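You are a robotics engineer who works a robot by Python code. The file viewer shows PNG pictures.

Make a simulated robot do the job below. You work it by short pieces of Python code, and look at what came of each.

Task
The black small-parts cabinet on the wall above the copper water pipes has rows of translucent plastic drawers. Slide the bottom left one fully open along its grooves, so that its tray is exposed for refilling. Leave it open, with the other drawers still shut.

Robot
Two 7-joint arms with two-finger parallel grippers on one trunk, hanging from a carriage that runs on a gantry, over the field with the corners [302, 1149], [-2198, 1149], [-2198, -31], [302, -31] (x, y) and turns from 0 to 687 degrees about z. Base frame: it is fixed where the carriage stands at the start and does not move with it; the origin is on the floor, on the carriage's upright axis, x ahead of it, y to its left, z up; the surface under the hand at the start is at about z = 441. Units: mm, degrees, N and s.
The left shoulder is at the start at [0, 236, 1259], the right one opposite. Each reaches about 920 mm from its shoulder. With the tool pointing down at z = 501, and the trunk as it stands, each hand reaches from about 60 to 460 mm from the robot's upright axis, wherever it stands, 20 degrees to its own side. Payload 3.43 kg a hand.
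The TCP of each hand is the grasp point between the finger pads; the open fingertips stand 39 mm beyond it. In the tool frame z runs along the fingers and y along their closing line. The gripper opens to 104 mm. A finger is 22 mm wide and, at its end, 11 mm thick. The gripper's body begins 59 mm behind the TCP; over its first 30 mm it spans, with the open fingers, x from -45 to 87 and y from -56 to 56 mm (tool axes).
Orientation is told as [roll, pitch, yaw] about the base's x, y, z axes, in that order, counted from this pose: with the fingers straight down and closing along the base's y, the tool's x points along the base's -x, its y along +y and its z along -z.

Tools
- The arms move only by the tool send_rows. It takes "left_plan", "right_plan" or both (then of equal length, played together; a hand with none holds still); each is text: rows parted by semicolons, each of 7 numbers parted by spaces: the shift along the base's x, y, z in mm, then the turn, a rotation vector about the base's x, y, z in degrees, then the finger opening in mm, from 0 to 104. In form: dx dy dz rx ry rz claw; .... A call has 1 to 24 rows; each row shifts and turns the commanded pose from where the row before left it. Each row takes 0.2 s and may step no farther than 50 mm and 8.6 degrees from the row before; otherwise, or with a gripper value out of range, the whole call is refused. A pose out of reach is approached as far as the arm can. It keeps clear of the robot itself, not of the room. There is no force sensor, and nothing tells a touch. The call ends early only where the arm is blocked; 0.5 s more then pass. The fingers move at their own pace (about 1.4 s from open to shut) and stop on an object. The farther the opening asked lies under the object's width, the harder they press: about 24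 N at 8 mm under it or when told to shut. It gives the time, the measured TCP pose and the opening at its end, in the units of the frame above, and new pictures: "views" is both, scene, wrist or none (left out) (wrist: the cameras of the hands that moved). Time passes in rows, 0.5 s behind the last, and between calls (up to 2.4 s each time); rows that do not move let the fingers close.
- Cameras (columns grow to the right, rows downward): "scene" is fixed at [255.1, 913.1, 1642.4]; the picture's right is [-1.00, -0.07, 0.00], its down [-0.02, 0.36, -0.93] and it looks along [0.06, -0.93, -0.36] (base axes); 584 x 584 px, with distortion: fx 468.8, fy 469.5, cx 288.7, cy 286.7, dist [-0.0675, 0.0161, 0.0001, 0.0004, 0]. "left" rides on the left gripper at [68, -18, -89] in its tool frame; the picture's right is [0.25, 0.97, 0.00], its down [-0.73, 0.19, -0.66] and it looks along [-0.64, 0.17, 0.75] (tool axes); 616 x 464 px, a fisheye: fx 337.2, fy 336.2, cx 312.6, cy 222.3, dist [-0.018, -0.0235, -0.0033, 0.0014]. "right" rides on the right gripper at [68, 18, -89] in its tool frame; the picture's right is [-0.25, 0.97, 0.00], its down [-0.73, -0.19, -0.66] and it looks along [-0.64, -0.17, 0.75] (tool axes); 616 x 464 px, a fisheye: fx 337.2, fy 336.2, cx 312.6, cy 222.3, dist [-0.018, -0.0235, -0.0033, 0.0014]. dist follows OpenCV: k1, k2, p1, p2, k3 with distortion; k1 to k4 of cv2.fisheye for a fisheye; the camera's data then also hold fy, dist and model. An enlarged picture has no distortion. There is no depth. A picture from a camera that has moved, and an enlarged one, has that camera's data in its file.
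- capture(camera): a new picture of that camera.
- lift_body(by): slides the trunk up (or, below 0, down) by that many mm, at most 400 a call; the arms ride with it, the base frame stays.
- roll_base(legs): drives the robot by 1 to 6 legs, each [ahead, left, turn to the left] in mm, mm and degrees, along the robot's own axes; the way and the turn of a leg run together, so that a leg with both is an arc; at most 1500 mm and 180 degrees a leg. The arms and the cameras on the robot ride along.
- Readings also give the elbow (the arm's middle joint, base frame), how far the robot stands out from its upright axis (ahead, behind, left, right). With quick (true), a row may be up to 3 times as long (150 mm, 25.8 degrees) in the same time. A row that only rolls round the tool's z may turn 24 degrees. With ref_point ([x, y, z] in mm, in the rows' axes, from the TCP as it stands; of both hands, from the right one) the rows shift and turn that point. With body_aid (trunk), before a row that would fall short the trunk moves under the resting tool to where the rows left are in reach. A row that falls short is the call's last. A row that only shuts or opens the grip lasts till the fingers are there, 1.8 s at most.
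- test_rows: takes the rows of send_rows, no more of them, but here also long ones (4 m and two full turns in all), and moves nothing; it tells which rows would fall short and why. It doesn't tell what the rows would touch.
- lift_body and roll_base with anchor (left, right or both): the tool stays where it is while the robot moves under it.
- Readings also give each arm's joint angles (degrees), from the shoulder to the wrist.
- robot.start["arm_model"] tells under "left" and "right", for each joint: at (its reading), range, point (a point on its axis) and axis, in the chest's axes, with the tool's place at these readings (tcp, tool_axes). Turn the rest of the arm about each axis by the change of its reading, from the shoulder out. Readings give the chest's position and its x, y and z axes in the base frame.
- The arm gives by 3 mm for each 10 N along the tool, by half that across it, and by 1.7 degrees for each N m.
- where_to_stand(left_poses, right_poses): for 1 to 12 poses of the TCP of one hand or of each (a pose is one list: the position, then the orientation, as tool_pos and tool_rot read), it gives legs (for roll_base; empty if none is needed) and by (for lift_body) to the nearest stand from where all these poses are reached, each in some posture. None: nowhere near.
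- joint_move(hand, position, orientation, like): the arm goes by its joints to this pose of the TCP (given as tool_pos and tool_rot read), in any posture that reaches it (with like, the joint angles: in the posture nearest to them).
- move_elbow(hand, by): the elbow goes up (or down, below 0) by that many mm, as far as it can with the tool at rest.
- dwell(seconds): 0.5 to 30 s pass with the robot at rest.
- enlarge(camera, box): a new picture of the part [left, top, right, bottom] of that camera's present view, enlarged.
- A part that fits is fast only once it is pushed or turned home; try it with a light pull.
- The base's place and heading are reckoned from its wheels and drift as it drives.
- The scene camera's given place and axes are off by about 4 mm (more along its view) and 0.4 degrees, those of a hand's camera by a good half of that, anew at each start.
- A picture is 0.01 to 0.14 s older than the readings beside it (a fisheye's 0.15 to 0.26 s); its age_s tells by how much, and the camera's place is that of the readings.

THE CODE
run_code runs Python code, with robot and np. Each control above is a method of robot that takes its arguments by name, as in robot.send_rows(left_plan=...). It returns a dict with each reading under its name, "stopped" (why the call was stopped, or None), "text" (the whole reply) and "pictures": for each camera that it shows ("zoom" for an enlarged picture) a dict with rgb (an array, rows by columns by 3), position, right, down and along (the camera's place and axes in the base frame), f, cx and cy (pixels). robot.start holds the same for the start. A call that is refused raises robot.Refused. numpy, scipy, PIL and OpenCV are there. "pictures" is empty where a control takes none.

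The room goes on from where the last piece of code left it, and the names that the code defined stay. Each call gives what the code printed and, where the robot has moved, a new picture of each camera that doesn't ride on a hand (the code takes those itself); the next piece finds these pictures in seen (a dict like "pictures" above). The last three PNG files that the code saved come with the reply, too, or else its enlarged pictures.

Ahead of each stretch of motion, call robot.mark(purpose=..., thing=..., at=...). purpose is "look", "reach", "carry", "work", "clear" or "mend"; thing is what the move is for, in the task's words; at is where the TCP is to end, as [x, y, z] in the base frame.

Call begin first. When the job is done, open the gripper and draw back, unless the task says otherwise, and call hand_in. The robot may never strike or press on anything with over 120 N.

Request:
begin()

```text
The code runs in /workdir/runs/start0.
t: 0.0
left_tool_pos: [371.0, 298.2, 997.8]
left_tool_rot: [0.0, -0.2, -0.1]
left_width: 104.0
left_joint angles: [9.6, -47.2, 95.1, 70.3, 105.8, 163.9, 96.3]
left_elbow: [25.4, 239.5, 1069.5]
right_tool_pos: [328.9, -17.4, 1001.1]
right_tool_rot: [-0.1, -0.1, -0.1]
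right_width: 104.1
right_joint angles: [-33.5, -41.5, 94.4, 65.1, 105.8, 163.9, 139.3]
right_elbow: [37.8, -212.0, 1072.8]
trunk travel left (down, up): [-593.0, 47.0]
robot x, y, heading: [-0.6, 1.7, -0.3]
stands out: [423.0, 198.0, 364.0, 379.0]
chest position: [-0.8, 0.7, 1259.2]
chest axes: [[1.0, 0.0, 0.0], [0.0, 1.0, 0.0], [0.0, 0.0, 1.0]]
at 0 s; pictures: scene
```

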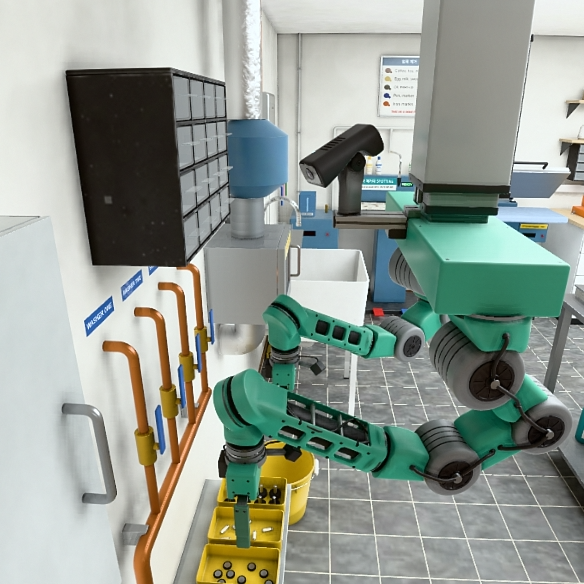

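```python
import json
from PIL import Image
print(robot.start.keys())
print({k:v for k,v in robot.start.items() if k not in('pictures','text')})
P={}
for c in ['scene','left','right']:
    r=robot.capture(camera=c)
    p=r['pictures'][c]; P[c]=p
    print(c,{k:v for k,v in p.items() if k!='rgb'})
    Image.fromarray(p['rgb']).save(f'{c}0.png')
```

```text
dict_keys(['stopped', 'text', 't', 'left_tool_pos', 'left_tool_rot', 'left_width', 'left_joint angles', 'left_elbow', 'right_tool_pos', 'right_tool_rot', 'right_width', 'right_joint angles', 'right_elbow', 'trunk travel left (down, up)', 'robot x, y, heading', 'stands out', 'chest position', 'chest axes', 'pictures', 'arm_model'])
{'stopped': None, 't': 0.0, 'left_tool_pos': [371.0, 298.2, 997.8], 'left_tool_rot': [0.0, -0.2, -0.1], 'left_width': 104.0, 'left_joint angles': [9.6, -47.2, 95.1, 70.3, 105.8, 163.9, 96.3], 'left_elbow': [25.4, 239.5, 1069.5], 'right_tool_pos': [328.9, -17.4, 1001.1], 'right_tool_rot': [-0.1, -0.1, -0.1], 'right_width': 104.1, 'right_joint angles': [-33.5, -41.5, 94.4, 65.1, 105.8, 163.9, 139.3], 'right_elbow': [37.8, -212.0, 1072.8], 'trunk travel left (down, up)': [-593.0, 47.0], 'robot x, y, heading': [-0.6, 1.7, -0.3], 'stands out': [423.0, 198.0, 364.0, 379.0], 'chest position': [-0.8, 0.7, 1259.2], 'chest axes': [[1.0, 0.0, 0.0], [0.0, 1.0, 0.0], [0.0, 0.0, 1.0]], 'arm_model': {'left': {'at': [9.56, -47.24, 95.11, 70.34, 105.83, 163.86, 96.27], 'range': [[-107.0, 107.0], [-66.0, 124.0], [-26.0, 95.0], [2.0, 147.0], [-164.0, 164.0], [-164.0, 164.0], [-172.0, 172.0]], 'point': [[0.0, 235.9, 102.8], [0.0, 235.9, 0.0], [-117.1, 216.2, -109.8], [26.0, 240.3, -190.4], [148.2, 260.9, -166.5], [370.8, 298.4, -45.5], [371.0, 298.4, -115.5]], 'axis': [[0.0, 0.0, 1.0], [0.1661, -0.9861, 0.0], [0.1661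, -0.9861, 0.0], [0.1661, -0.9861, 0.0], [-0.869, -0.1464, -0.4726], [-0.8622, 0.0943, 0.4978], [-0.0028, -0.0005, 1.0]], 'slides': [False, False, False, False, False, False, False], 'tcp': [371.4, 298.5, -260.0], 'tool_axes': [[-1.0, 0.0, -0.0028], [0.0, 1.0, 0.0005], [0.0028, 0.0005, -1.0]]}, 'right': {'at': [-33.47, -41.46, 94.42, 65.09, 105.82, 163.86, 139.29], 'range': [[-107.0, 107.0], [-66.0, 124.0], [-26.0, 95.0], [2.0, 147.0], [-164.0, 164.0], [-164.0, 164.0], [-172.0, 172.0]], 'point': [[0.0, -235.9, 102.8], [0.0, -235.9, 0.0], [-89.3, -294.9, -121.2], [37.2, -211.3, -188.6], [140.7, -142.9, -165.1], [329.2, -18.3, -44.7], [329.2, -18.3, -114.7]], 'axis': [[0.0, 0.0, -1.0], [0.5515, -0.8342, 0.0], [0.5515, -0.8342, 0.0], [0.5515, -0.8342, 0.0], [0.7362, 0.4867, 0.4702], [0.5648, 0.6564, -0.5001], [0.0001, 0.0, -1.0]], 'slides': [False, False, False, False, False, False, False], 'tcp': [329.2, -18.3, -259.1], 'tool_axes': [[-1.0, 0.0, -0.0001], [0.0, 1.0, 0.0], [0.0001, 0.0, -1.0]]}}}
scene {'position': array([ 255.1,  913.1, 1642.4]), 'right': array([-0.9977, -0.0683,  0.    ]), 'down': array([-0.0245,  0.3577, -0.9335]), 'along': array([ 0.0638, -0.9313, -0.3586]), 'f': 468.8, 'cx': 288.7, 'cy': 286.7, 'fy': 469.5, 'dist': array([-0.0675,  0.0161,  0.0001,  0.0004,  0.    ]), 'model': 'radial', 'age_s': 0.028}
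left {'position': array([ 303.8,  282.5, 1089.2]), 'right': array([-0.2516,  0.9678,  0.0013]), 'down': array([0.7272, 0.1882, 0.6602]), 'along': array([ 0.6387,  0.167 , -0.7511]), 'f': 337.2, 'cx': 312.6, 'cy': 222.3, 'fy': 336.2, 'dist': array([-0.018 , -0.0235, -0.0033,  0.0014]), 'model': 'fisheye', 'age_s': 0.179}
right {'position': array([2.6150e+02, 9.0000e-01, 1.0884e+03]), 'right': array([ 2.532e-01,  9.674e-01, -6.000e-04]), 'down': array([ 0.7293, -0.1905,  0.6572]), 'along': array([ 0.6356, -0.1668, -0.7537]), 'f': 337.2, 'cx': 312.6, 'cy': 222.3, 'fy': 336.2, 'dist': array([-0.018 , -0.0235, -0.0033,  0.0014]), 'model': 'fisheye', 'age_s': 0.203}
at 0 s; pictures: scene0.png, left0.png, right0.png
```

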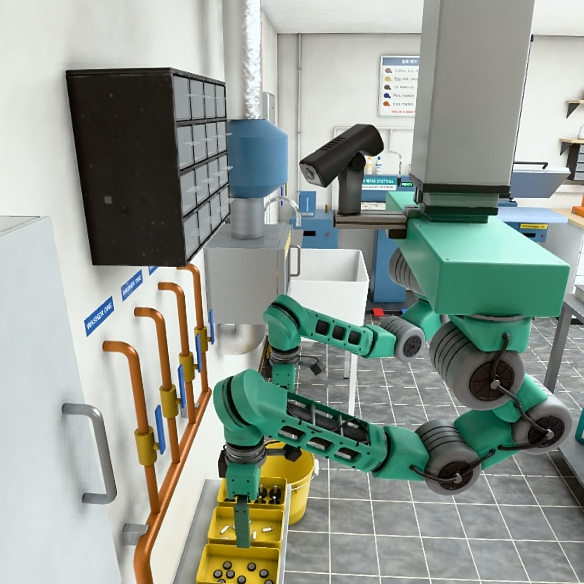

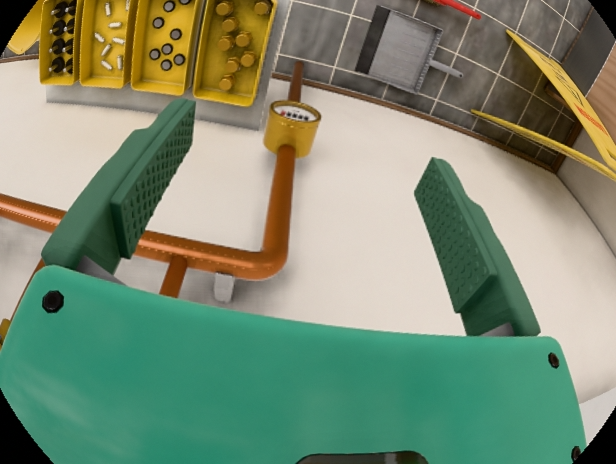

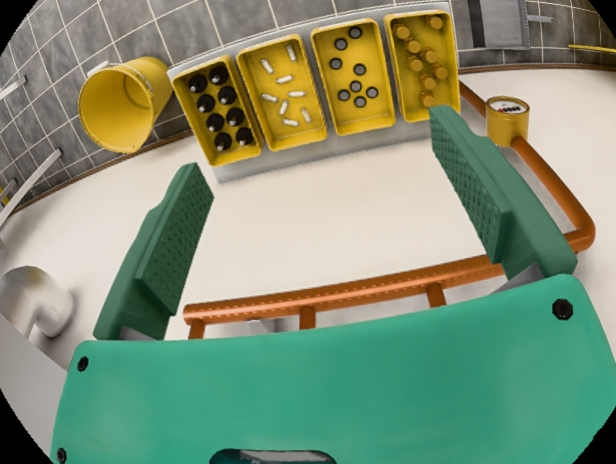

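```python
r=robot.enlarge(camera='scene',box=[50,50,270,290]); Z0=r['pictures']['zoom']; Image.fromarray(Z0['rgb']).save('z0.png')
print({k:v for k,v in Z0.items() if k!='rgb'},Z0['rgb'].shape)
r=robot.enlarge(camera='scene',box=[155,175,255,275]); Z1=r['pictures']['zoom']; Image.fromarray(Z1['rgb']).save('z1.png')
print({k:v for k,v in Z1.items() if k!='rgb'},Z1['rgb'].shape)
r=robot.enlarge(camera='scene',box=[155,60,255,160]); Z2=r['pictures']['zoom']; Image.fromarray(Z2['rgb']).save('z2.png')
print({k:v for k,v in Z2.items() if k!='rgb'},Z2['rgb'].shape)
```

```text
{'position': array([ 255.1,  913.1, 1642.4]), 'right': array([-0.9977, -0.0683,  0.    ]), 'down': array([-0.0245,  0.3577, -0.9335]), 'along': array([ 0.0638, -0.9313, -0.3586]), 'f': 1105.1, 'cx': 604.9, 'cy': 576.0, 'age_s': 0.028} (584, 584, 3)
{'position': array([ 255.1,  913.1, 1642.4]), 'right': array([-0.9977, -0.0683,  0.    ]), 'down': array([-0.0245,  0.3577, -0.9335]), 'along': array([ 0.0638, -0.9313, -0.3586]), 'f': 2702.7, 'cx': 778.0, 'cy': 650.2, 'age_s': 0.028} (584, 584, 3)
{'position': array([ 255.1,  913.1, 1642.4]), 'right': array([-0.9977, -0.0683,  0.    ]), 'down': array([-0.0245,  0.3577, -0.9335]), 'along': array([ 0.0638, -0.9313, -0.3586]), 'f': 2633.3, 'cx': 770.7, 'cy': 1298.6, 'age_s': 0.028} (584, 584, 3)
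at 0 s; pictures: z0.png, z1.png, z2.png
```

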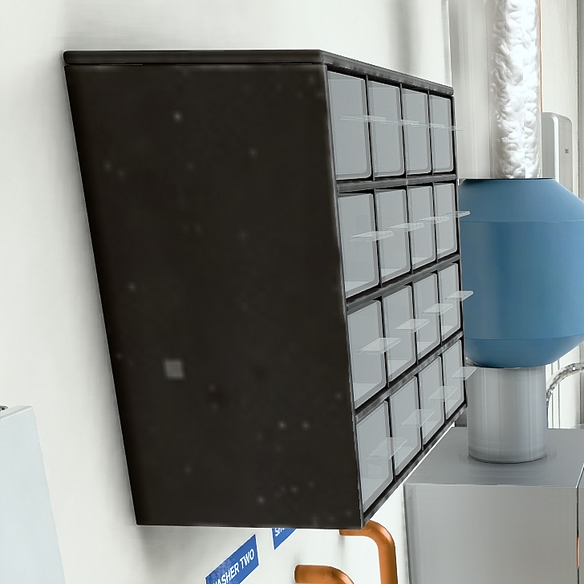

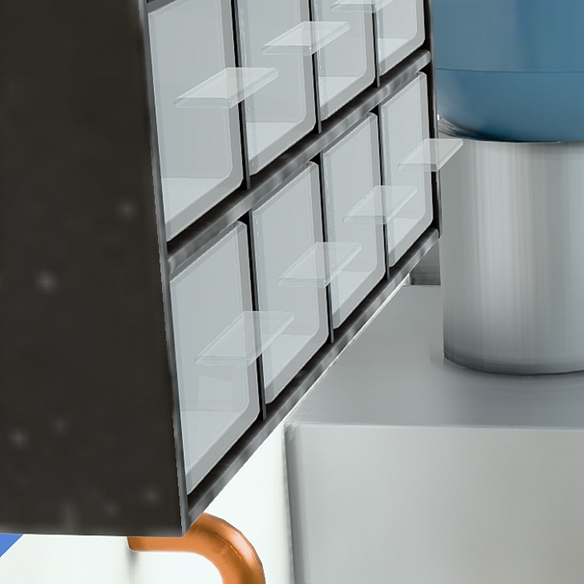

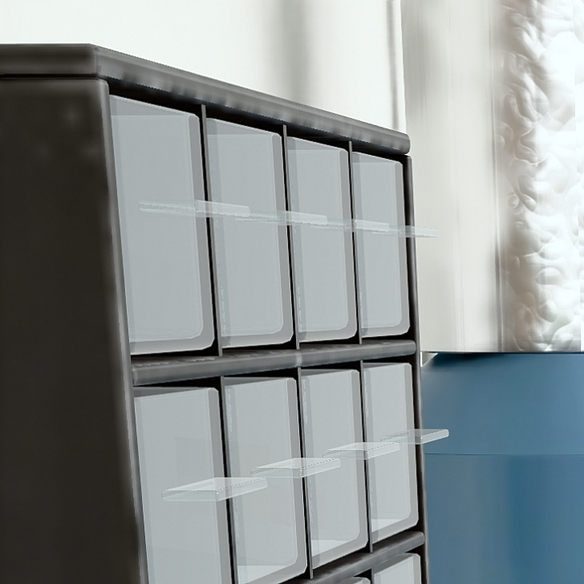

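```python
import cv2
def ray(p,u,v):
    K=np.array([[p['f'],0,p['cx']],[0,p.get('fy',p['f']),p['cy']],[0,0,1.]])
    pt=np.array([[[u,v]]],float)
    m=p.get('model')
    if m=='fisheye': x,y=cv2.fisheye.undistortPoints(pt,K,np.array(p['dist'],float))[0,0]
    elif m=='radial': x,y=cv2.undistortPoints(pt,K,np.array(p['dist'],float))[0,0]
    else: x,y=(u-p['cx'])/p['f'],(v-p['cy'])/p.get('fy',p['f'])
    d=x*np.array(p['right'])+y*np.array(p['down'])+np.array(p['along'])
    return np.array(p['position'],float),d/np.linalg.norm(d)
def proj(p,X):
    X=np.atleast_2d(np.array(X,float))-p['position']
    c=np.stack([X@p['right'],X@p['down'],X@p['along']],1)
    K=np.array([[p['f'],0,p['cx']],[0,p.get('fy',p['f']),p['cy']],[0,0,1.]])
    m=p.get('model')
    if m=='fisheye':
        r=np.hypot(c[:,0],c[:,1]); th=np.arctan2(r,c[:,2]); k=p['dist']
        td=th*(1+k[0]*th**2+k[1]*th**4+k[2]*th**6+k[3]*th**8)
        return np.stack([K[0,0]*td*c[:,0]/r+K[0,2],K[1,1]*td*c[:,1]/r+K[1,2]],1)
    d=np.array(p['dist'],float) if m=='radial' else np.zeros(5)
    return cv2.projectPoints(c,np.zeros(3),np.zeros(3),K,d)[0][:,0]
def hit(p,u,v,ax,val):
    o,d=ray(p,u,v); return o+d*(val-o[ax])/d[ax]
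def tri(*obs):
    A=np.zeros((3,3));b=np.zeros(3);rs=[ray(*o) for o in obs]
    for o,d in rs:
        M=np.eye(3)-np.outer(d,d);A+=M;b+=M@o
    X=np.linalg.solve(A,b)
    return X,[round(float(np.linalg.norm(np.cross(X-o,d))),1) for o,d in rs]
np.set_printoptions(precision=1,suppress=True)
for c,uv in [('left',(330,93)),('left',(400,110)),('left',(520,160)),('left',(20,60)),('right',(520,68)),('right',(600,68)),('right',(100,168)),('right',(30,203))]:
    print(c,uv,hit(P[c],*uv,2,0))
print('meter',tri((P['left'],295,112),(P['right'],508,106)))
print('pipe T',tri((P['left'],180,257),(P['right'],434,280),(P['scene'],156,515)))
for c,b,n in [('left',[130,180,330,320],'a'),('right',[400,200,616,340],'b'),('scene',[80,400,240,584],'c')]:
    r=robot.enlarge(camera=c,box=b); globals()['Z'+n]=r['pictures']['zoom']; Image.fromarray(r['pictures']['zoom']['rgb']).save(f'z{n}.png')
```

```text
left (330, 93) [655.6 435.6   0. ]
left (400, 110) [645.3 688.8   0. ]
left (520, 160) [ 664.  1293.1    0. ]
left (20, 60) [ 644.1 -925.6    0. ]
right (520, 68) [644.6 684.    0. ]
right (600, 68) [ 641.5 1168.7    0. ]
right (100, 168) [  639.4 -1058.4     0. ]
right (30, 203) [  642.  -1730.1     0. ]
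meter (array([527.3, 310.2, 549.5]), [0.2, 0.2])
pipe T (array([652.1, 132.6, 781.4]), [56.6, 55.8, 37.6])
at 0 s; pictures: za.png, zb.png, zc.png
```

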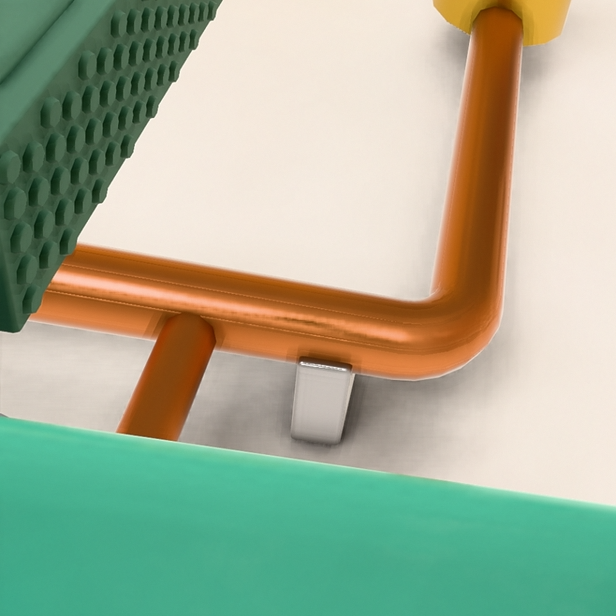

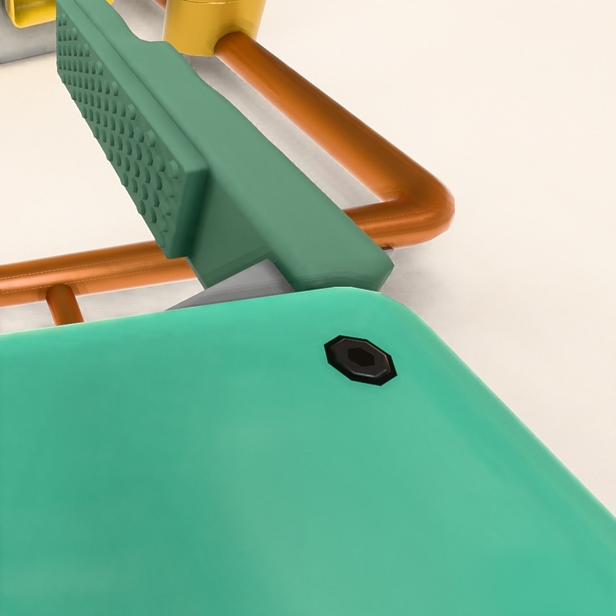

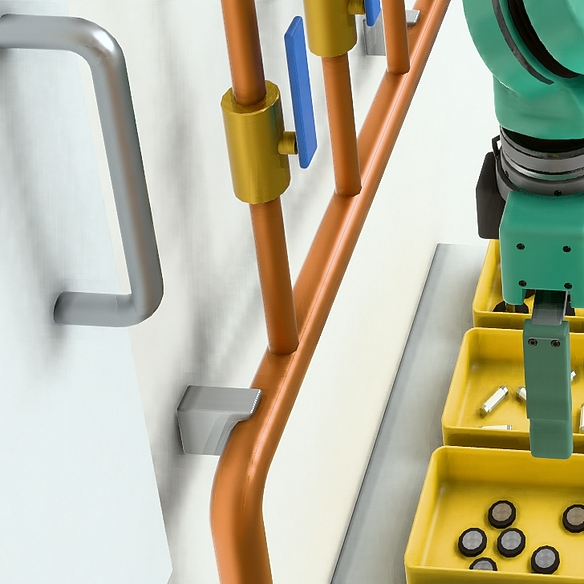

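```python
print(tri((Za,352,370),(Zc,251,414)))
print(tri((Za,300,364),(Zc,262,390)))
print(tri((Za,340,442),(Zc,178,408)))
print(tri((Za,291,439),(Zc,190,386)))
print('T',tri((Za,190,322),(Zc,283,347)))
for xw in (570,580,590,600):
    a=hit(Z0,64,52,0,xw); b=hit(Z0,136,524,0,xw)
    print(xw,a,b)
    y=(a[1]+b[1])/2
    c=hit(Z0,322,51,1,y); d=hit(Z0,361,528,1,y)
    print('  front',c,d)
    e=hit(Z0,453,87,0,c[0]); f=hit(Z0,466,405,0,d[0]); print('  far',e,f)
```

```text
(array([579.2, 271.3, 873.9]), [0.1, 0.1])
(array([578.8, 252.9, 874.5]), [0.7, 0.7])
(array([626.9, 270.8, 874. ]), [0.4, 0.4])
(array([626.9, 252.5, 874.4]), [1.1, 1.1])
T (array([580.8, 209.5, 863. ]), [0.4, 0.4])
570 [ 570.   316.8 1689.3] [ 570.   320.3 1439.5]
  front [ 436.6  318.6 1689. ] [ 437.   318.6 1439.5]
  far [ 436.6  -12.6 1689.1] [ 437.    -8.7 1440.6]
580 [ 580.   297.9 1690.8] [ 580.   301.5 1433. ]
  front [ 442.4  299.7 1690.4] [ 442.8  299.7 1433. ]
  far [ 442.4  -42.  1690.6] [ 442.8  -38.  1434.2]
590 [ 590.   279.  1692.3] [ 590.   282.7 1426.6]
  front [ 448.1  280.8 1691.9] [ 448.5  280.8 1426.6]
  far [ 448.1  -71.4 1692. ] [ 448.5  -67.2 1427.8]
600 [ 600.   260.  1693.8] [ 600.   263.9 1420.1]
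  front [ 453.9  261.9 1693.4] [ 454.3  261.9 1420.1]
  far [ 453.9 -100.8 1693.5] [ 454.3  -96.5 1421.3]
at 0 s; pictures: none, as the robot has not moved
```

```python
xw=627
a=hit(Z0,64,52,0,xw); b=hit(Z0,136,524,0,xw); y=(a[1]+b[1])/2
c=hit(Z0,322,51,1,y); d=hit(Z0,361,528,1,y); xf=(c[0]+d[0])/2
print(a,b,c,d,hit(Z0,453,87,0,xf),hit(Z0,466,405,0,xf))
for uv in [(188,497),(265,412),(170,272),(250,213),(332,340),(388,278),(437,228)]: print(uv,hit(Z1,*uv,0,xf))
t1=hit(Z1,196,360,0,xf); t2=hit(Z1,243,312,0,xf); print('tab root',t1,t2)
print('tab tip',hit(Z1,250,360,1,t1[1]),hit(Z1,293,313,1,t2[1]))
for o in ([90,0,-90],[-90,0,90]):
    poses=[[x,160,1440]+o for x in (425,350,280,220)]
    r=robot.where_to_stand(left_poses=poses); print(o,r['text'])
```

```text
[ 627.   208.9 1697.8] [ 627.   213.  1402.7] [ 469.4  211.  1697.4] [ 469.9  211.  1402.7] [ 469.7 -181.4 1697.6] [ 469.7 -174.4 1404.3]
(188, 497) [ 469.7  202.9 1410.6]
(265, 412) [ 469.7  114.8 1410.2]
(170, 272) [ 469.7  202.4 1474.7]
(250, 213) [ 469.7  116.  1472.8]
(332, 340) [ 469.7   21.3 1409.1]
(388, 278) [ 469.7  -73.4 1408.6]
(437, 228) [ 469.7 -172.  1406.5]
tab root [ 469.7  184.6 1445.3] [ 469.7  131.8 1446.1]
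tab tip [ 454.2  184.6 1445.6] [ 454.5  131.8 1446.1]
[90, 0, -90] legs: [[0.0, -27.5, 0.0]]
by: -200.0
[-90, 0, 90] legs: [[0.0, -27.5, 0.0]]
by: -200.0
at 0 s; pictures: scene
```

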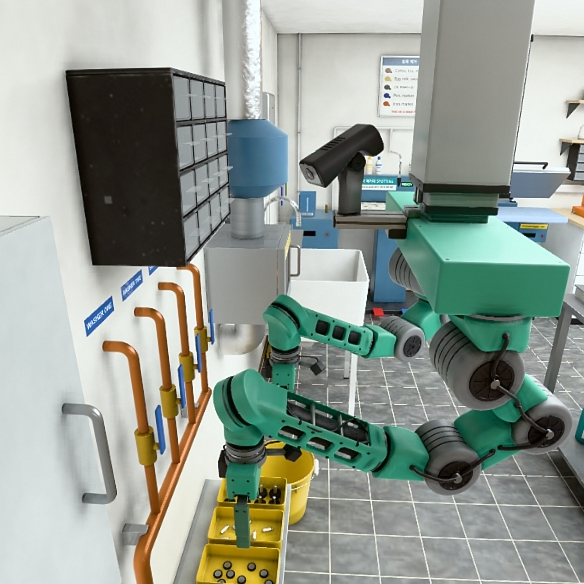

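```python
from scipy.spatial.transform import Rotation as Rot
from scipy.optimize import least_squares
AM=robot.start['arm_model']['left']
R0=np.diag([-1.,1,-1])
def Rof(rpy): return Rot.from_euler('xyz',rpy,degrees=True).as_matrix()@R0
def fk(q,M=AM):
    R=np.eye(3);t=np.zeros(3);pts=[]
    for i in range(7):
        a=np.array(M['axis'][i]);a=a/np.linalg.norm(a);p=np.array(M['point'][i])
        pts.append(R@p+t)
        Ri=Rot.from_rotvec(a*np.radians(q[i]-M['at'][i])).as_matrix()
        t=R@(p-Ri@p)+t;R=R@Ri
    return R@np.array(M['tcp'])+t,R@np.array(M['tool_axes']).T,np.array(pts)
lo,hi=np.array(AM['range']).T
def ik(p,R,q0,w=0.02):
    def f(q):
        pp,RR,_=fk(q)
        return np.r_[pp-p,Rot.from_matrix(RR@R.T).as_rotvec()*300,w*(q-q0)]
    s=least_squares(f,np.clip(q0,lo+.01,hi-.01),bounds=(lo,hi))
    return s.x,np.linalg.norm(s.fun[:6])
q0=np.array(robot.start['left_joint angles'])
for back in (250,320):
  chest=np.array([-back,0,1259.2])
  for o in ([90,0,-90],[-90,0,90]):
    print('back',back,o)
    ps=np.array([371-back,298,998.]);pe=np.array([360,158,1445.])
    Rs=Rof([0,0,0]);Re=Rof(o);rv=Rot.from_matrix(Re@Rs.T).as_rotvec();q=q0.copy()
    for s in np.linspace(0,1,25)[1:]:
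        q,e=ik(ps+(pe-ps)*s-chest,Rot.from_rotvec(rv*s).as_matrix()@Rs,q)
        if round(s*24)%4==0: print('  ',round(s,2),q,round(e,1))
    for x in (428,360,290,230):
        q,e=ik(np.array([x,158,1445.])-chest,Re,q);print('  x',x,q,round(e,1),fk(q)[2][3]+chest)
```

```text
back 250 [90, 0, -90]
   0.17 [  0.1 -40.9  94.8  74.9 102.4 155.2  95.9] 0.0
   0.33 [ -7.6 -31.8  92.9  76.2 102.2 142.6  95.4] 0.0
   0.5 [-12.9 -22.   89.8  75.9 106.3 126.6  94.3] 0.0
   0.67 [-15.1 -12.5  86.3  74.3 114.9 108.8  91.5] 0.0
   0.83 [-14.3  -2.5  82.6  70.5 128.3  90.5  85.9] 0.0
   1.0 [-11.1   9.9  78.1  63.6 147.   73.2  75.6] 0.0
  x 428 [ -9.5  23.6  69.4  52.2 150.6  65.4  78.8] 0.0 [ -28.9  198.8 1157.1]
  x 360 [-11.1  10.6  76.7  64.7 146.9  73.7  75.3] 0.0 [ -60.7  198.6 1130.2]
  x 290 [-13.5  -1.4  82.1  77.8 142.1  81.8  71.8] 0.0 [ -92.8  198.3 1108.4]
  x 230 [-16.4 -10.7  85.4  89.2 137.   88.7  68.6] 0.0 [-119.8  197.7 1093.7]
back 250 [-90, 0, 90]
   0.17 [ 11.9 -37.1  92.5  73.9 120.  164.  113.4] 0.0
   0.33 [ 12.5 -16.7  73.5  86.9 134.4 160.6 137.3] 0.0
   0.5 [ 10.4  -0.1  57.3  97.1 152.9 142.2 171.7] 0.0
   0.67 [  4.   52.9 -13.1 133.8 126.7 163.3 172. ] 47.4
   0.83 [ -5.6  64.3 -13.1 129.9 105.6 164.  172. ] 117.3
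   1.0 [-13.6  75.  -13.1 125.6  88.  164.  172. ] 195.1
  x 428 [-10.3  78.4 -13.1 116.3  92.9 164.  172. ] 235.5 [  65.9  178.7 1193.2]
  x 360 [-13.6  75.  -13.1 125.6  88.  164.  172. ] 195.1 [  57.6  161.3 1174.2]
  x 290 [-18.3  71.6 -13.1 135.3  81.8 164.  172. ] 154.7 [  45.4  138.5 1156. ]
  x 230 [-23.2  69.3 -13.1 143.3  75.9 164.  172. ] 119.7 [  31.8  115.2 1143.2]
back 320 [90, 0, -90]
   0.17 [  0.1 -37.4  94.2  71.7 103.1 154.4  96.7] 0.0
   0.33 [ -7.2 -25.2  91.   70.7 104.  140.7  96.8] 0.0
   0.5 [-11.7 -13.2  86.5  68.6 109.1 123.5  96.4] 0.0
   0.67 [-13.4  -1.9  81.5  65.5 118.4 104.4  94.3] 0.0
   0.83 [-12.4   9.8  75.9  60.4 132.   84.6  89.2] 0.0
   1.0 [ -9.5  24.2  68.7  52.2 150.7  65.3  78.8] 0.0
  x 428 [ -8.3  39.4  57.5  40.9 153.8  56.5  82.4] 0.0 [ -64.1  198.6 1191. ]
  x 360 [ -9.5  24.8  67.3  53.5 150.6  65.8  78.5] 0.0 [ -95.1  198.3 1155.6]
  x 290 [-11.1  11.7  74.6  66.3 146.7  74.4  74.9] 0.0 [-127.2  198.  1127.9]
  x 230 [-13.1   1.5  79.5  77.3 142.7  81.5  71.9] 0.0 [-154.6  197.5 1109.2]
back 320 [-90, 0, 90]
   0.17 [ 11.5 -33.1  90.7  71.7 120.  164.  113.8] 0.0
   0.33 [ 11.7 -10.3  69.5  83.8 136.1 158.2 139.7] 0.0
   0.5 [  9.4  14.1  40.8  99.9 151.9 142.6 172. ] 0.0
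   0.67 [  3.5  57.3 -13.1 125.1 128.4 159.8 172. ] 68.7
   0.83 [ -3.9  68.9 -13.1 120.4 108.1 164.  172. ] 147.1
   1.0 [-10.2  78.5 -13.1 116.   93.  164.  172. ] 236.7
  x 428 [ -7.8  81.7 -13.1 107.4  96.8 164.  172. ] 279.6 [   1.4  192.2 1212.1]
  x 360 [-10.2  78.5 -13.1 116.   93.  164.  172. ] 236.7 [  -3.9  179.2 1193.8]
  x 290 [-13.6  75.  -13.1 125.6  88.  164.  172. ] 195.1 [ -12.4  161.3 1174.2]
  x 230 [-17.5  72.1 -13.1 133.9  82.8 164.  172. ] 160.4 [ -22.6  142.  1158.4]
at 0 s; pictures: none, as the robot has not moved
```

```python
robot.mark(purpose='reach',thing='bottom left drawer of the small-parts cabinet',at=[350,158,1445])
r=robot.roll_base(legs=[[-250,0,0]]); print(r['text'])
def plan_to(r,pe,rpy,n,w1,w0=None,ramp=3):
    ps=np.array(r['left_tool_pos']);Rs=Rof(r['left_tool_rot']);rv=np.degrees(Rot.from_matrix(Rof(rpy)@Rs.T).as_rotvec())
    k=np.minimum(np.minimum(np.arange(1,n+1),np.arange(n,0,-1))/ramp,1);k=k/k.sum();s=np.cumsum(k)
    w0=r['left_width'] if w0 is None else w0
    return ';'.join(' '.join(f'{v:.3f}' for v in np.r_[(np.array(pe)-ps)*k[i],rv*k[i],min(104,w0+(w1-w0)*s[i])]) for i in range(n))
pl=plan_to(r,[350,158,1445],[90,0,-90],18,36)
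print(pl)
print(robot.test_rows(left_plan=pl)['text'])
```

```text
t: 2.0
left_tool_pos: [125.2, 299.4, 1000.4]
left_tool_rot: [0.0, -0.2, 0.3]
left_width: 104.0
left_joint angles: [9.6, -47.2, 95.1, 70.4, 105.8, 163.9, 96.3]
left_elbow: [-222.6, 238.9, 1072.8]
right_tool_pos: [80.9, -17.2, 999.9]
right_tool_rot: [0.0, 0.0, 0.2]
right_width: 104.1
right_joint angles: [-33.5, -41.4, 94.4, 65.1, 105.8, 163.9, 139.3]
right_elbow: [-210.7, -212.5, 1070.6]
trunk travel left (down, up): [-593.0, 47.0]
robot x, y, heading: [-245.5, -0.9, 0.3]
stands out: [423.0, 198.0, 364.0, 379.0]
chest position: [-246.8, -1.0, 1259.6]
chest axes: [[1.0, 0.0042, 0.0], [-0.0042, 1.0, 0.0], [0.0, 0.0, 1.0]]
4.683 -2.946 9.262 1.450 -1.437 -1.445 102.583;9.367 -5.892 18.525 2.900 -2.875 -2.890 99.750;14.050 -8.837 27.788 4.350 -4.312 -4.335 95.500;14.050 -8.837 27.788 4.350 -4.312 -4.335 91.250;14.050 -8.837 27.788 4.350 -4.312 -4.335 87.000;14.050 -8.837 27.788 4.350 -4.312 -4.335 82.750;14.050 -8.837 27.788 4.350 -4.312 -4.335 78.500;14.050 -8.837 27.788 4.350 -4.312 -4.335 74.250;14.050 -8.837 27.788 4.350 -4.312 -4.335 70.000;14.050 -8.837 27.788 4.350 -4.312 -4.335 65.750;14.050 -8.837 27.788 4.350 -4.312 -4.335 61.500;14.050 -8.837 27.788 4.350 -4.312 -4.335 57.250;14.050 -8.837 27.788 4.350 -4.312 -4.335 53.000;14.050 -8.837 27.788 4.350 -4.312 -4.335 48.750;14.050 -8.837 27.788 4.350 -4.312 -4.335 44.500;14.050 -8.837 27.788 4.350 -4.312 -4.335 40.250;9.367 -5.892 18.525 2.900 -2.875 -2.890 37.417;4.683 -2.946 9.262 1.450 -1.437 -1.445 36.000
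every row is in reach
at 2 s; pictures: scene
```

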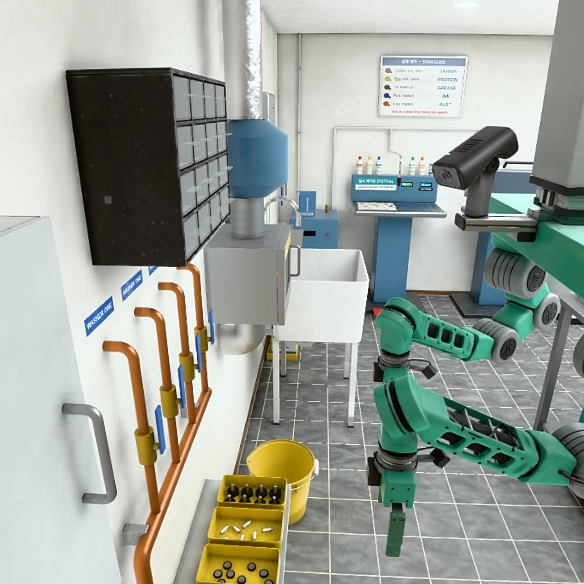

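```python
robot.mark(purpose='reach',thing='tab of the bottom left drawer',at=[350,158,1445])
r=robot.send_rows(left_plan=pl,views='both'); print(r['text'])
L1=robot.capture(camera='left')['pictures']['left']; Image.fromarray(L1['rgb']).save('l1.png')
print({k:v for k,v in L1.items() if k!='rgb'})
print(proj(L1,[[469.7,184.6,1445.5],[469.7,131.8,1445.5],[454,184.6,1445.5],[454,131.8,1445.5],[469.7,211,1402.7]]))
```

```text
t: 6.5
left_tool_pos: [349.5, 158.3, 1445.4]
left_tool_rot: [90.2, 0.0, -89.9]
left_width: 36.2
left_joint angles: [-11.6, 13.1, 70.2, 72.4, 145.5, 78.0, 73.0]
left_elbow: [-51.1, 195.8, 1114.4]
right_tool_pos: [82.1, -18.0, 1000.3]
right_tool_rot: [0.0, 0.0, 0.2]
right_width: 104.1
right_joint angles: [-33.5, -41.8, 95.8, 64.3, 104.9, 164.8, 138.4]
right_elbow: [-206.6, -210.5, 1069.4]
left joints allow a turn about the tool's z of: [250.0, -100.0]
trunk travel left (down, up): [-593.0, 47.0]
robot x, y, heading: [-246.3, -1.7, 0.4]
stands out: [624.0, 180.0, 320.0, 379.0]
chest position: [-247.6, 0.6, 1254.9]
chest axes: [[1.0, 0.0042, 0.0001], [-0.0042, 1.0, 0.0], [-0.0001, 0.0, 1.0]]
{'position': array([ 259.7,  227.1, 1428.2]), 'right': array([-0. ,  0.3,  1. ]), 'down': array([-0.7, -0.7,  0.2]), 'along': array([ 0.8, -0.6,  0.2]), 'f': 337.2, 'cx': 312.6, 'cy': 222.3, 'fy': 336.2, 'dist': array([-0., -0., -0.,  0.]), 'model': 'fisheye', 'age_s': 0.173}
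[[320.9  53.4]
 [300.4 125.8]
 [321.6  58.9]
 [299.7 135.9]
 [262.2   0. ]]
at 7 s; pictures: scene, l1.png
```

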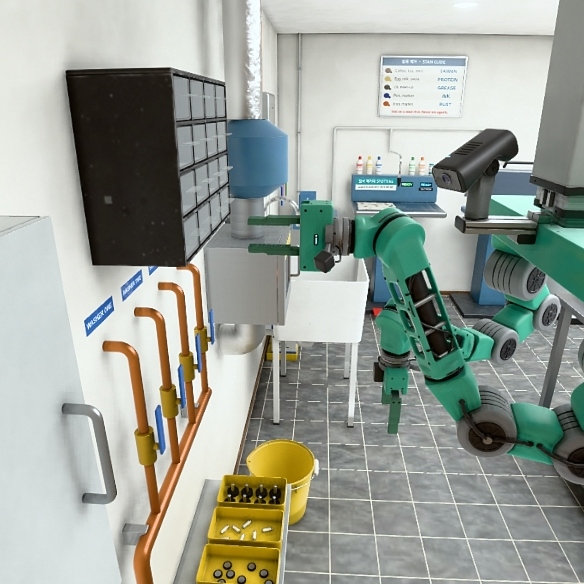

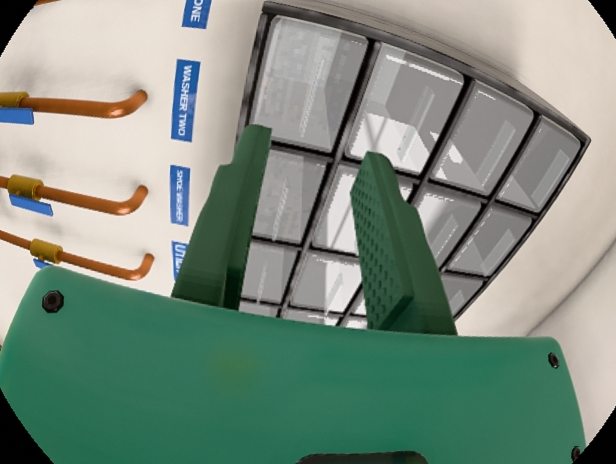

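```python
np.set_printoptions(precision=2,suppress=True)
ZL=robot.enlarge(camera='left',box=[225,0,395,170])['pictures']['zoom']; Image.fromarray(ZL['rgb']).save('zl.png')
ZS=robot.enlarge(camera='scene',box=[175,180,295,300])['pictures']['zoom']; Image.fromarray(ZS['rgb']).save('zs.png')
ZT=robot.enlarge(camera='scene',box=[175,215,225,265])['pictures']['zoom']; Image.fromarray(ZT['rgb']).save('zt.png')
pts=[[469.7,184.6,1445.5],[469.7,131.8,1445.5],[454,184.6,1445.5],[454,131.8,1445.5],[469.7,211,1402.7]]
print(proj(ZL,pts),proj(ZT,pts))
print(proj(ZS,[[388.5,158.3+dy,1445.4+dz] for dy in(9,-9) for dz in (29,18,-18,-29)]))
print('corner',tri((L1,264,3),(Z0,361,528)),tri((L1,590,141),(Z0,322,51)))
```

```text
[[342.45 247.26]
 [282.7  486.54]
 [344.5  267.29]
 [281.05 516.83]
 [149.3   17.3 ]] [[154.44 250.76]
 [249.15 160.08]
 [264.24 252.72]
 [352.41 161.81]
 [127.18 598.57]]
[[309.68 183.  ]
 [310.93 215.05]
 [314.95 317.66]
 [316.15 348.34]
 [318.49 171.53]
 [319.67 202.94]
 [323.46 303.59]
 [324.59 333.7 ]]
corner (array([ 470.36,  209.46, 1403.22]), [1.0, 1.0]) (array([ 471.02,  207.32, 1697.36]), [0.5, 0.5])
at 7 s; pictures: zl.png, zs.png, zt.png
```

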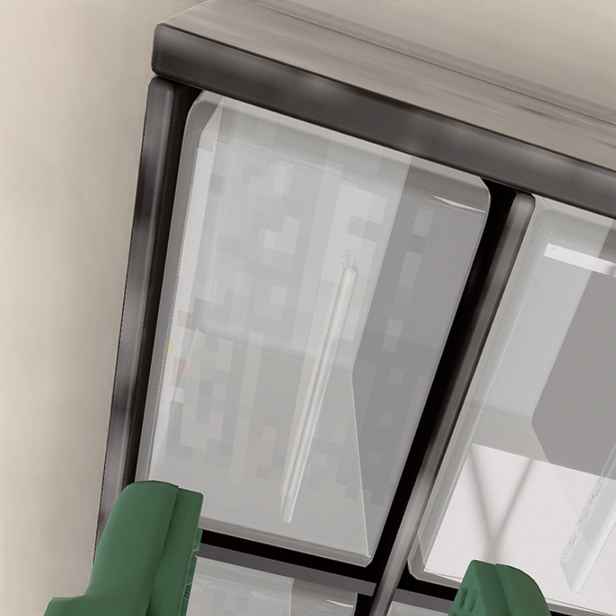

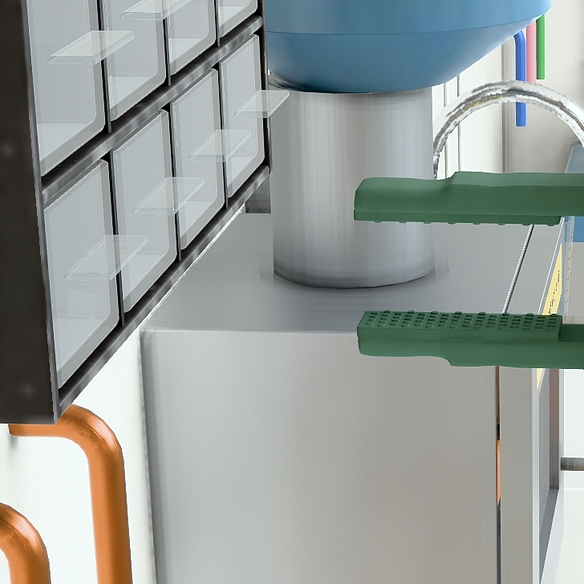

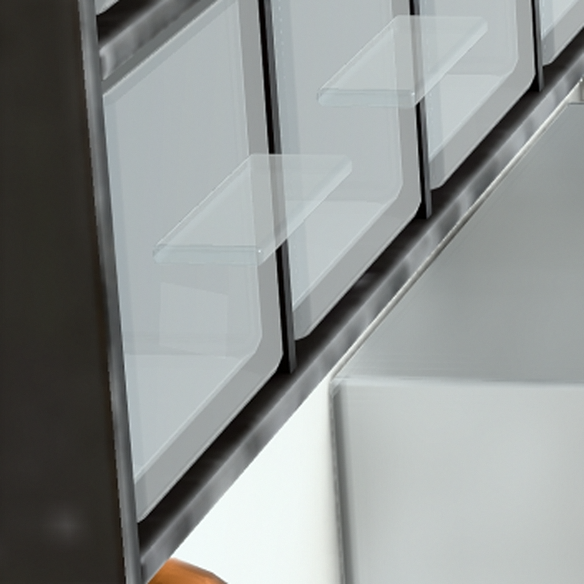

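```python
print('tab',tri((ZL,349,253),(ZT,154,252)),tri((ZL,350,272),(ZT,259,254)),tri((ZL,286,520),(ZT,352,160)))
tp=np.array(r['left_tool_pos']);Rt=Rof(r['left_tool_rot'])
from PIL import ImageDraw
ZF=robot.enlarge(camera='left',box=[190,100,450,360])['pictures']['zoom']
im=Image.fromarray(ZF['rgb']);d=ImageDraw.Draw(im)
for z,col in ((39,'red'),(24,'yellow'),(0,'blue')):
    for x in (-11,11):
        for y in (-18,18):
            u,v=proj(ZF,tp+Rt@np.array([x,y,z]))[0]; d.ellipse([u-2,v-2,u+2,v+2],fill=col)
im.save('zf.png')
ZG=robot.enlarge(camera='scene',box=[235,180,365,310])['pictures']['zoom']
im=Image.fromarray(ZG['rgb']);d=ImageDraw.Draw(im)
for z,col in ((39,'red'),(24,'yellow'),(0,'blue'),(-59,'white')):
    for x in (-11,11):
        for y in (-18,18):
            u,v=proj(ZG,tp+Rt@np.array([x,y,z]))[0]; d.ellipse([u-2,v-2,u+2,v+2],fill=col)
u,v=proj(ZG,L1['position'])[0]; d.ellipse([u-3,v-3,u+3,v+3],fill='magenta')
im.save('zg.png')
# the same check in the start picture
im=Image.fromarray(Zc['rgb']);d=ImageDraw.Draw(im)
tp0=np.array(robot.start['left_tool_pos']);Rt0=Rof(robot.start['left_tool_rot'])
for z,col in ((39,'red'),(24,'yellow'),(0,'blue'),(-59,'white')):
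    for x in (-11,11):
        for y in (52,63):
            u,v=proj(Zc,tp0+Rt0@np.array([x,y,z]))[0]; d.ellipse([u-2,v-2,u+2,v+2],fill=col)
im.save('zh.png')
```

```text
tab (array([ 469.71,  184.24, 1446.17]), [1.0, 1.0]) (array([ 454.72,  184.19, 1446.01]), [0.9, 0.9]) (array([ 453.98,  131.57, 1446.24]), [0.6, 0.6])
at 7 s; pictures: zf.png, zg.png, zh.png
```

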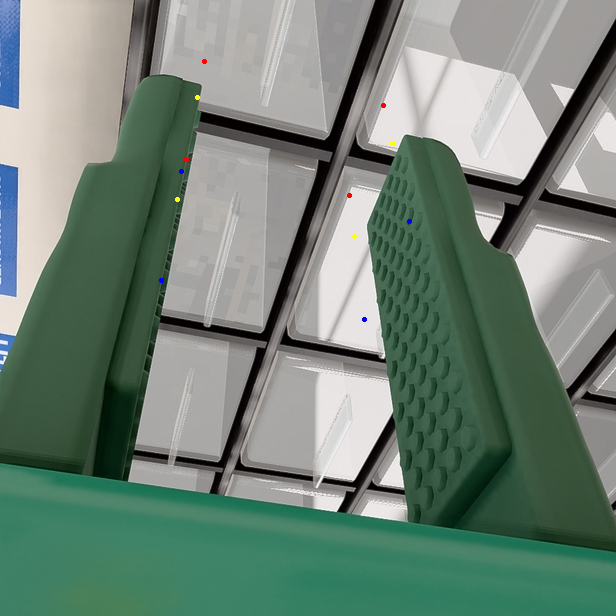

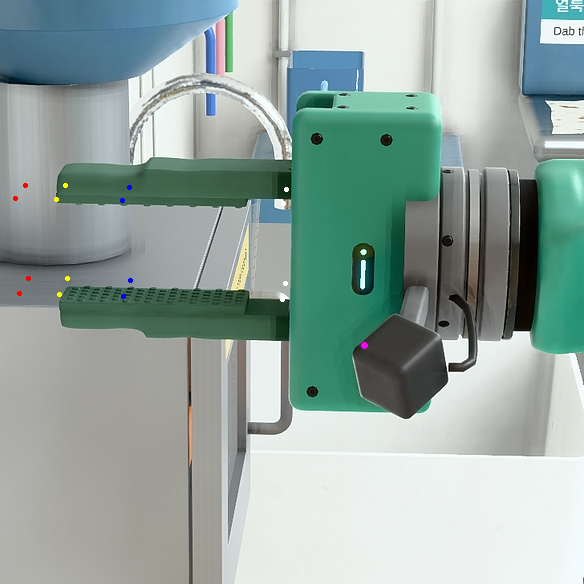

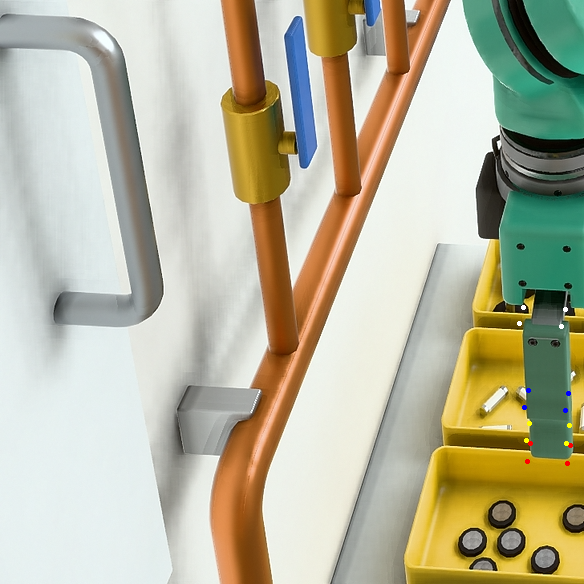

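```python
def totool(p,tp,Rt):
    q=dict(p); q['position']=Rt.T@(p['position']-tp)
    for k in('right','down','along'): q[k]=Rt.T@p[k]
    return q
T0=totool(P['left'],tp0,Rt0);T1=totool(L1,tp,Rt);TF=totool(ZF,tp,Rt)
print(T0['position'],T1['position'])
for uv in [(195,99),(435,157)]: print('open',[hit(T0,*uv,0,x) for x in(9,11)])
for uv in [(192,143),(415,192)]: print('open far',[hit(T0,*uv,0,-x) for x in(9,11)])
for uv in [(201,84),(405,136)]: print('now',[hit(TF,*uv,0,x) for x in(9,11)])
for uv in [(368,228)]: print('now far',[hit(TF,*uv,0,-x) for x in(9,11)])
print('pad rear now',hit(TF,497,447,0,11),'open',hit(T0,490,277,0,11),hit(T0,120,205,0,11))
Image.fromarray(P['left']['rgb']).resize((1232,928),Image.LANCZOS).save('a.png')
Image.fromarray(L1['rgb']).resize((1232,928),Image.LANCZOS).save('b.png')
ZR=robot.enlarge(camera='scene',box=[350,350,440,440])['pictures']['zoom']
im=Image.fromarray(ZR['rgb']);d=ImageDraw.Draw(im)
tpr=np.array(r['right_tool_pos']);Rtr=Rof(r['right_tool_rot'])
for z,col in ((39,'red'),(24,'yellow'),(0,'blue'),(-59,'white')):
    for x in (-11,11):
        for y in (63,-52):
            u,v=proj(ZR,tpr+Rtr@np.array([x,y,z]))[0]; d.ellipse([u-2,v-2,u+2,v+2],fill=col)
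im.save('zr.png')
```

```text
[ 66.85 -15.82 -91.63] [ 68.96 -16.89 -89.74]
open [array([  9.  , -52.9 ,  43.08]), array([ 11.  , -51.61,  38.42])]
open [array([ 9.  , 59.36, 41.19]), array([11.  , 56.77, 36.6 ])]
open far [array([ -9.  , -50.43,  35.62]), array([-11.  , -51.34,  38.97])]
open far [array([-9.  , 54.94, 34.95]), array([-11.  ,  56.81,  38.28])]
now [array([  9.  , -17.87,  33.49]), array([ 11.  , -17.84,  29.38])]
now [array([ 9.  , 22.33, 32.29]), array([11.  , 21.03, 28.22])]
now far [array([-9.  , 20.29, 25.21]), array([-11.  ,  21.24,  28.16])]
pad rear now [ 11.    22.75 -41.8 ] open [ 11.    54.15 -34.68] [ 11.   -50.62 -33.17]
at 7 s; pictures: a.png, b.png, zr.png
```

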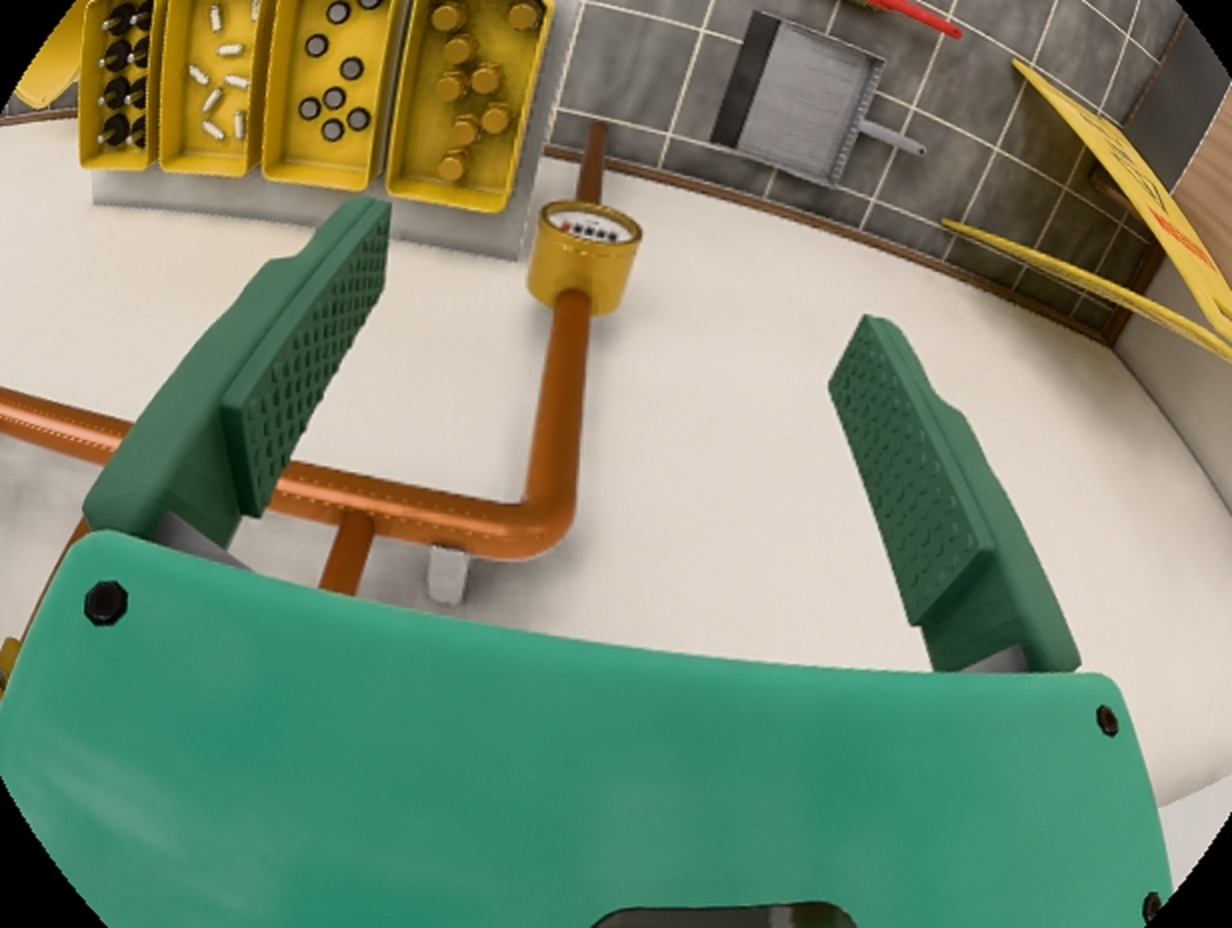

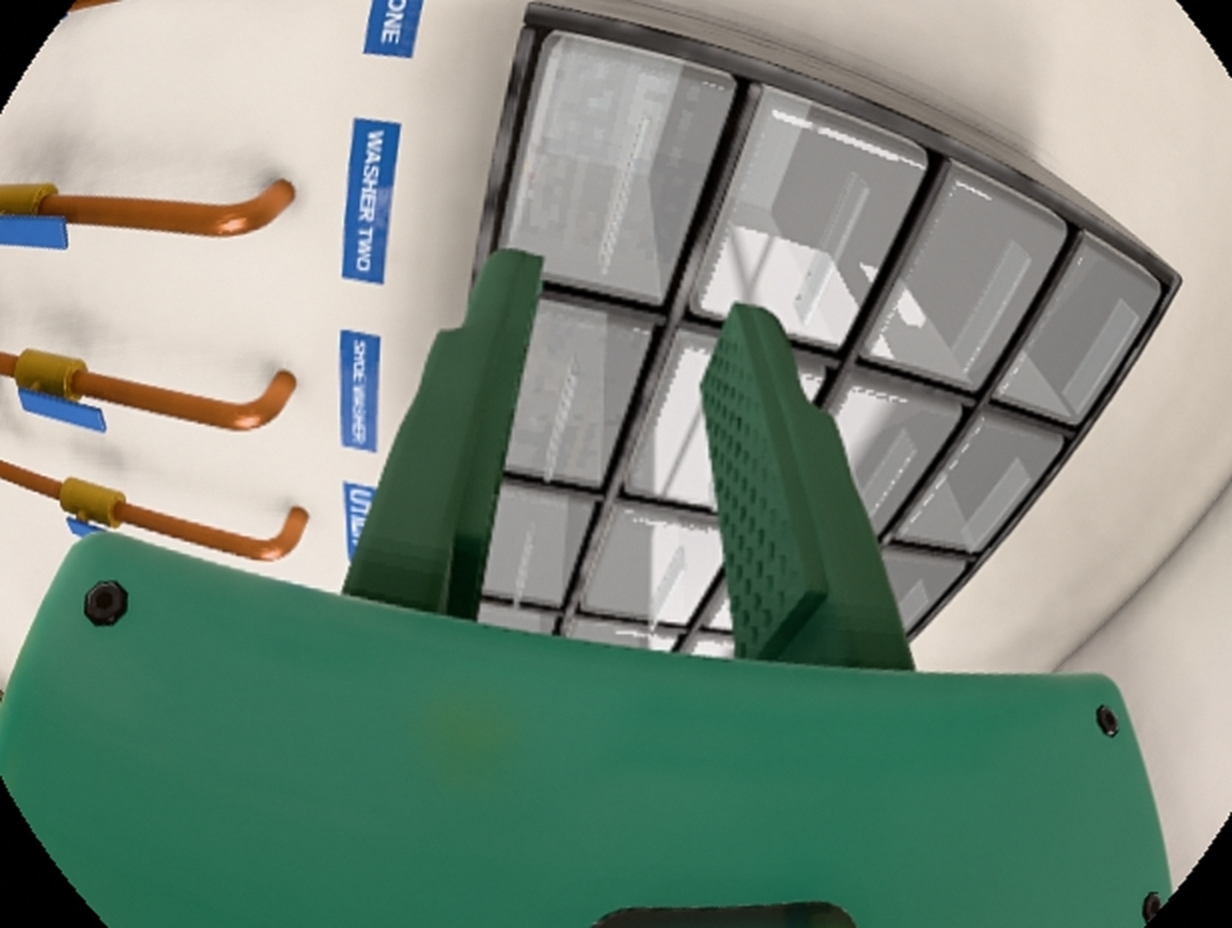

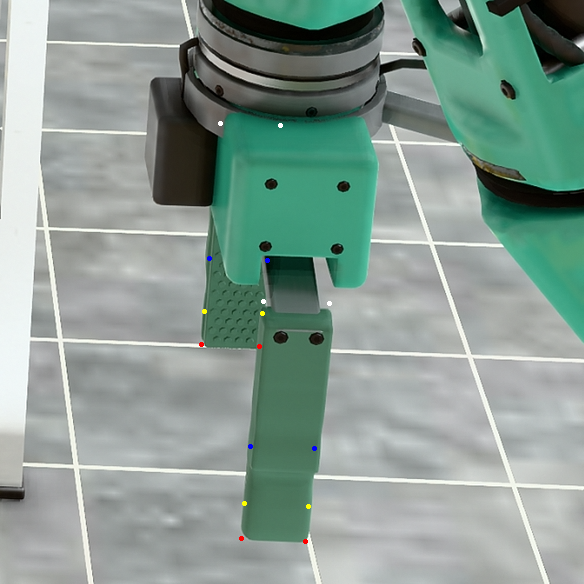

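```python
robot.mark(purpose='reach',thing='tab of the bottom left drawer',at=[428,158,1445])
rows=[(12,32),(22,26),(22,20),(15,16),(7,16)]
r=robot.send_rows(left_plan=';'.join(f'{dx} 0 0 0 0 0 {w}' for dx,w in rows),views='none'); print(r['text'])
tp=np.array(r['left_tool_pos']);Rt=Rof(r['left_tool_rot'])
L2=robot.capture(camera='left')['pictures']['left']
ZL2=robot.enlarge(camera='left',box=[220,40,420,240])['pictures']['zoom']; Image.fromarray(ZL2['rgb']).save('zl.png')
ZT2=robot.enlarge(camera='scene',box=[180,205,240,265])['pictures']['zoom']; Image.fromarray(ZT2['rgb']).save('zt.png')
print(L2['position'],proj(ZL2,pts),proj(ZT2,pts))
```

```text
t: 7.9
left_tool_pos: [427.4, 158.7, 1444.6]
left_tool_rot: [90.1, 0.0, -90.1]
left_width: 15.4
left_joint angles: [-9.7, 26.8, 61.5, 59.7, 150.0, 68.7, 77.0]
left_elbow: [-16.1, 197.4, 1142.9]
right_tool_pos: [82.6, -17.8, 999.8]
right_tool_rot: [0.0, 0.0, 0.2]
right_width: 104.1
right_joint angles: [-33.5, -41.7, 95.4, 64.5, 105.0, 164.7, 138.5]
right_elbow: [-209.7, -208.9, 1066.0]
left joints allow a turn about the tool's z of: [250.0, -90.0]
trunk travel left (down, up): [-588.0, 52.0]
robot x, y, heading: [-246.3, -1.7, 0.4]
stands out: [698.0, 180.0, 318.0, 379.0]
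chest position: [-247.6, 0.6, 1254.9]
chest axes: [[1.0, 0.0042, 0.0001], [-0.0042, 1.0, 0.0], [-0.0001, 0.0, 1.0]]
[ 337.1  226.3 1425.8] [[ 339.42  204.86]
 [ 255.31  489.17]
 [ 345.36  246.18]
 [ 253.35  543.59]
 [  60.27 -106.71]] [[ 79.94 306.14]
 [159.02 230.43]
 [171.63 307.79]
 [245.24 231.88]
 [ 57.18 596.57]]
at 8 s; pictures: scene, zl.png, zt.png
```

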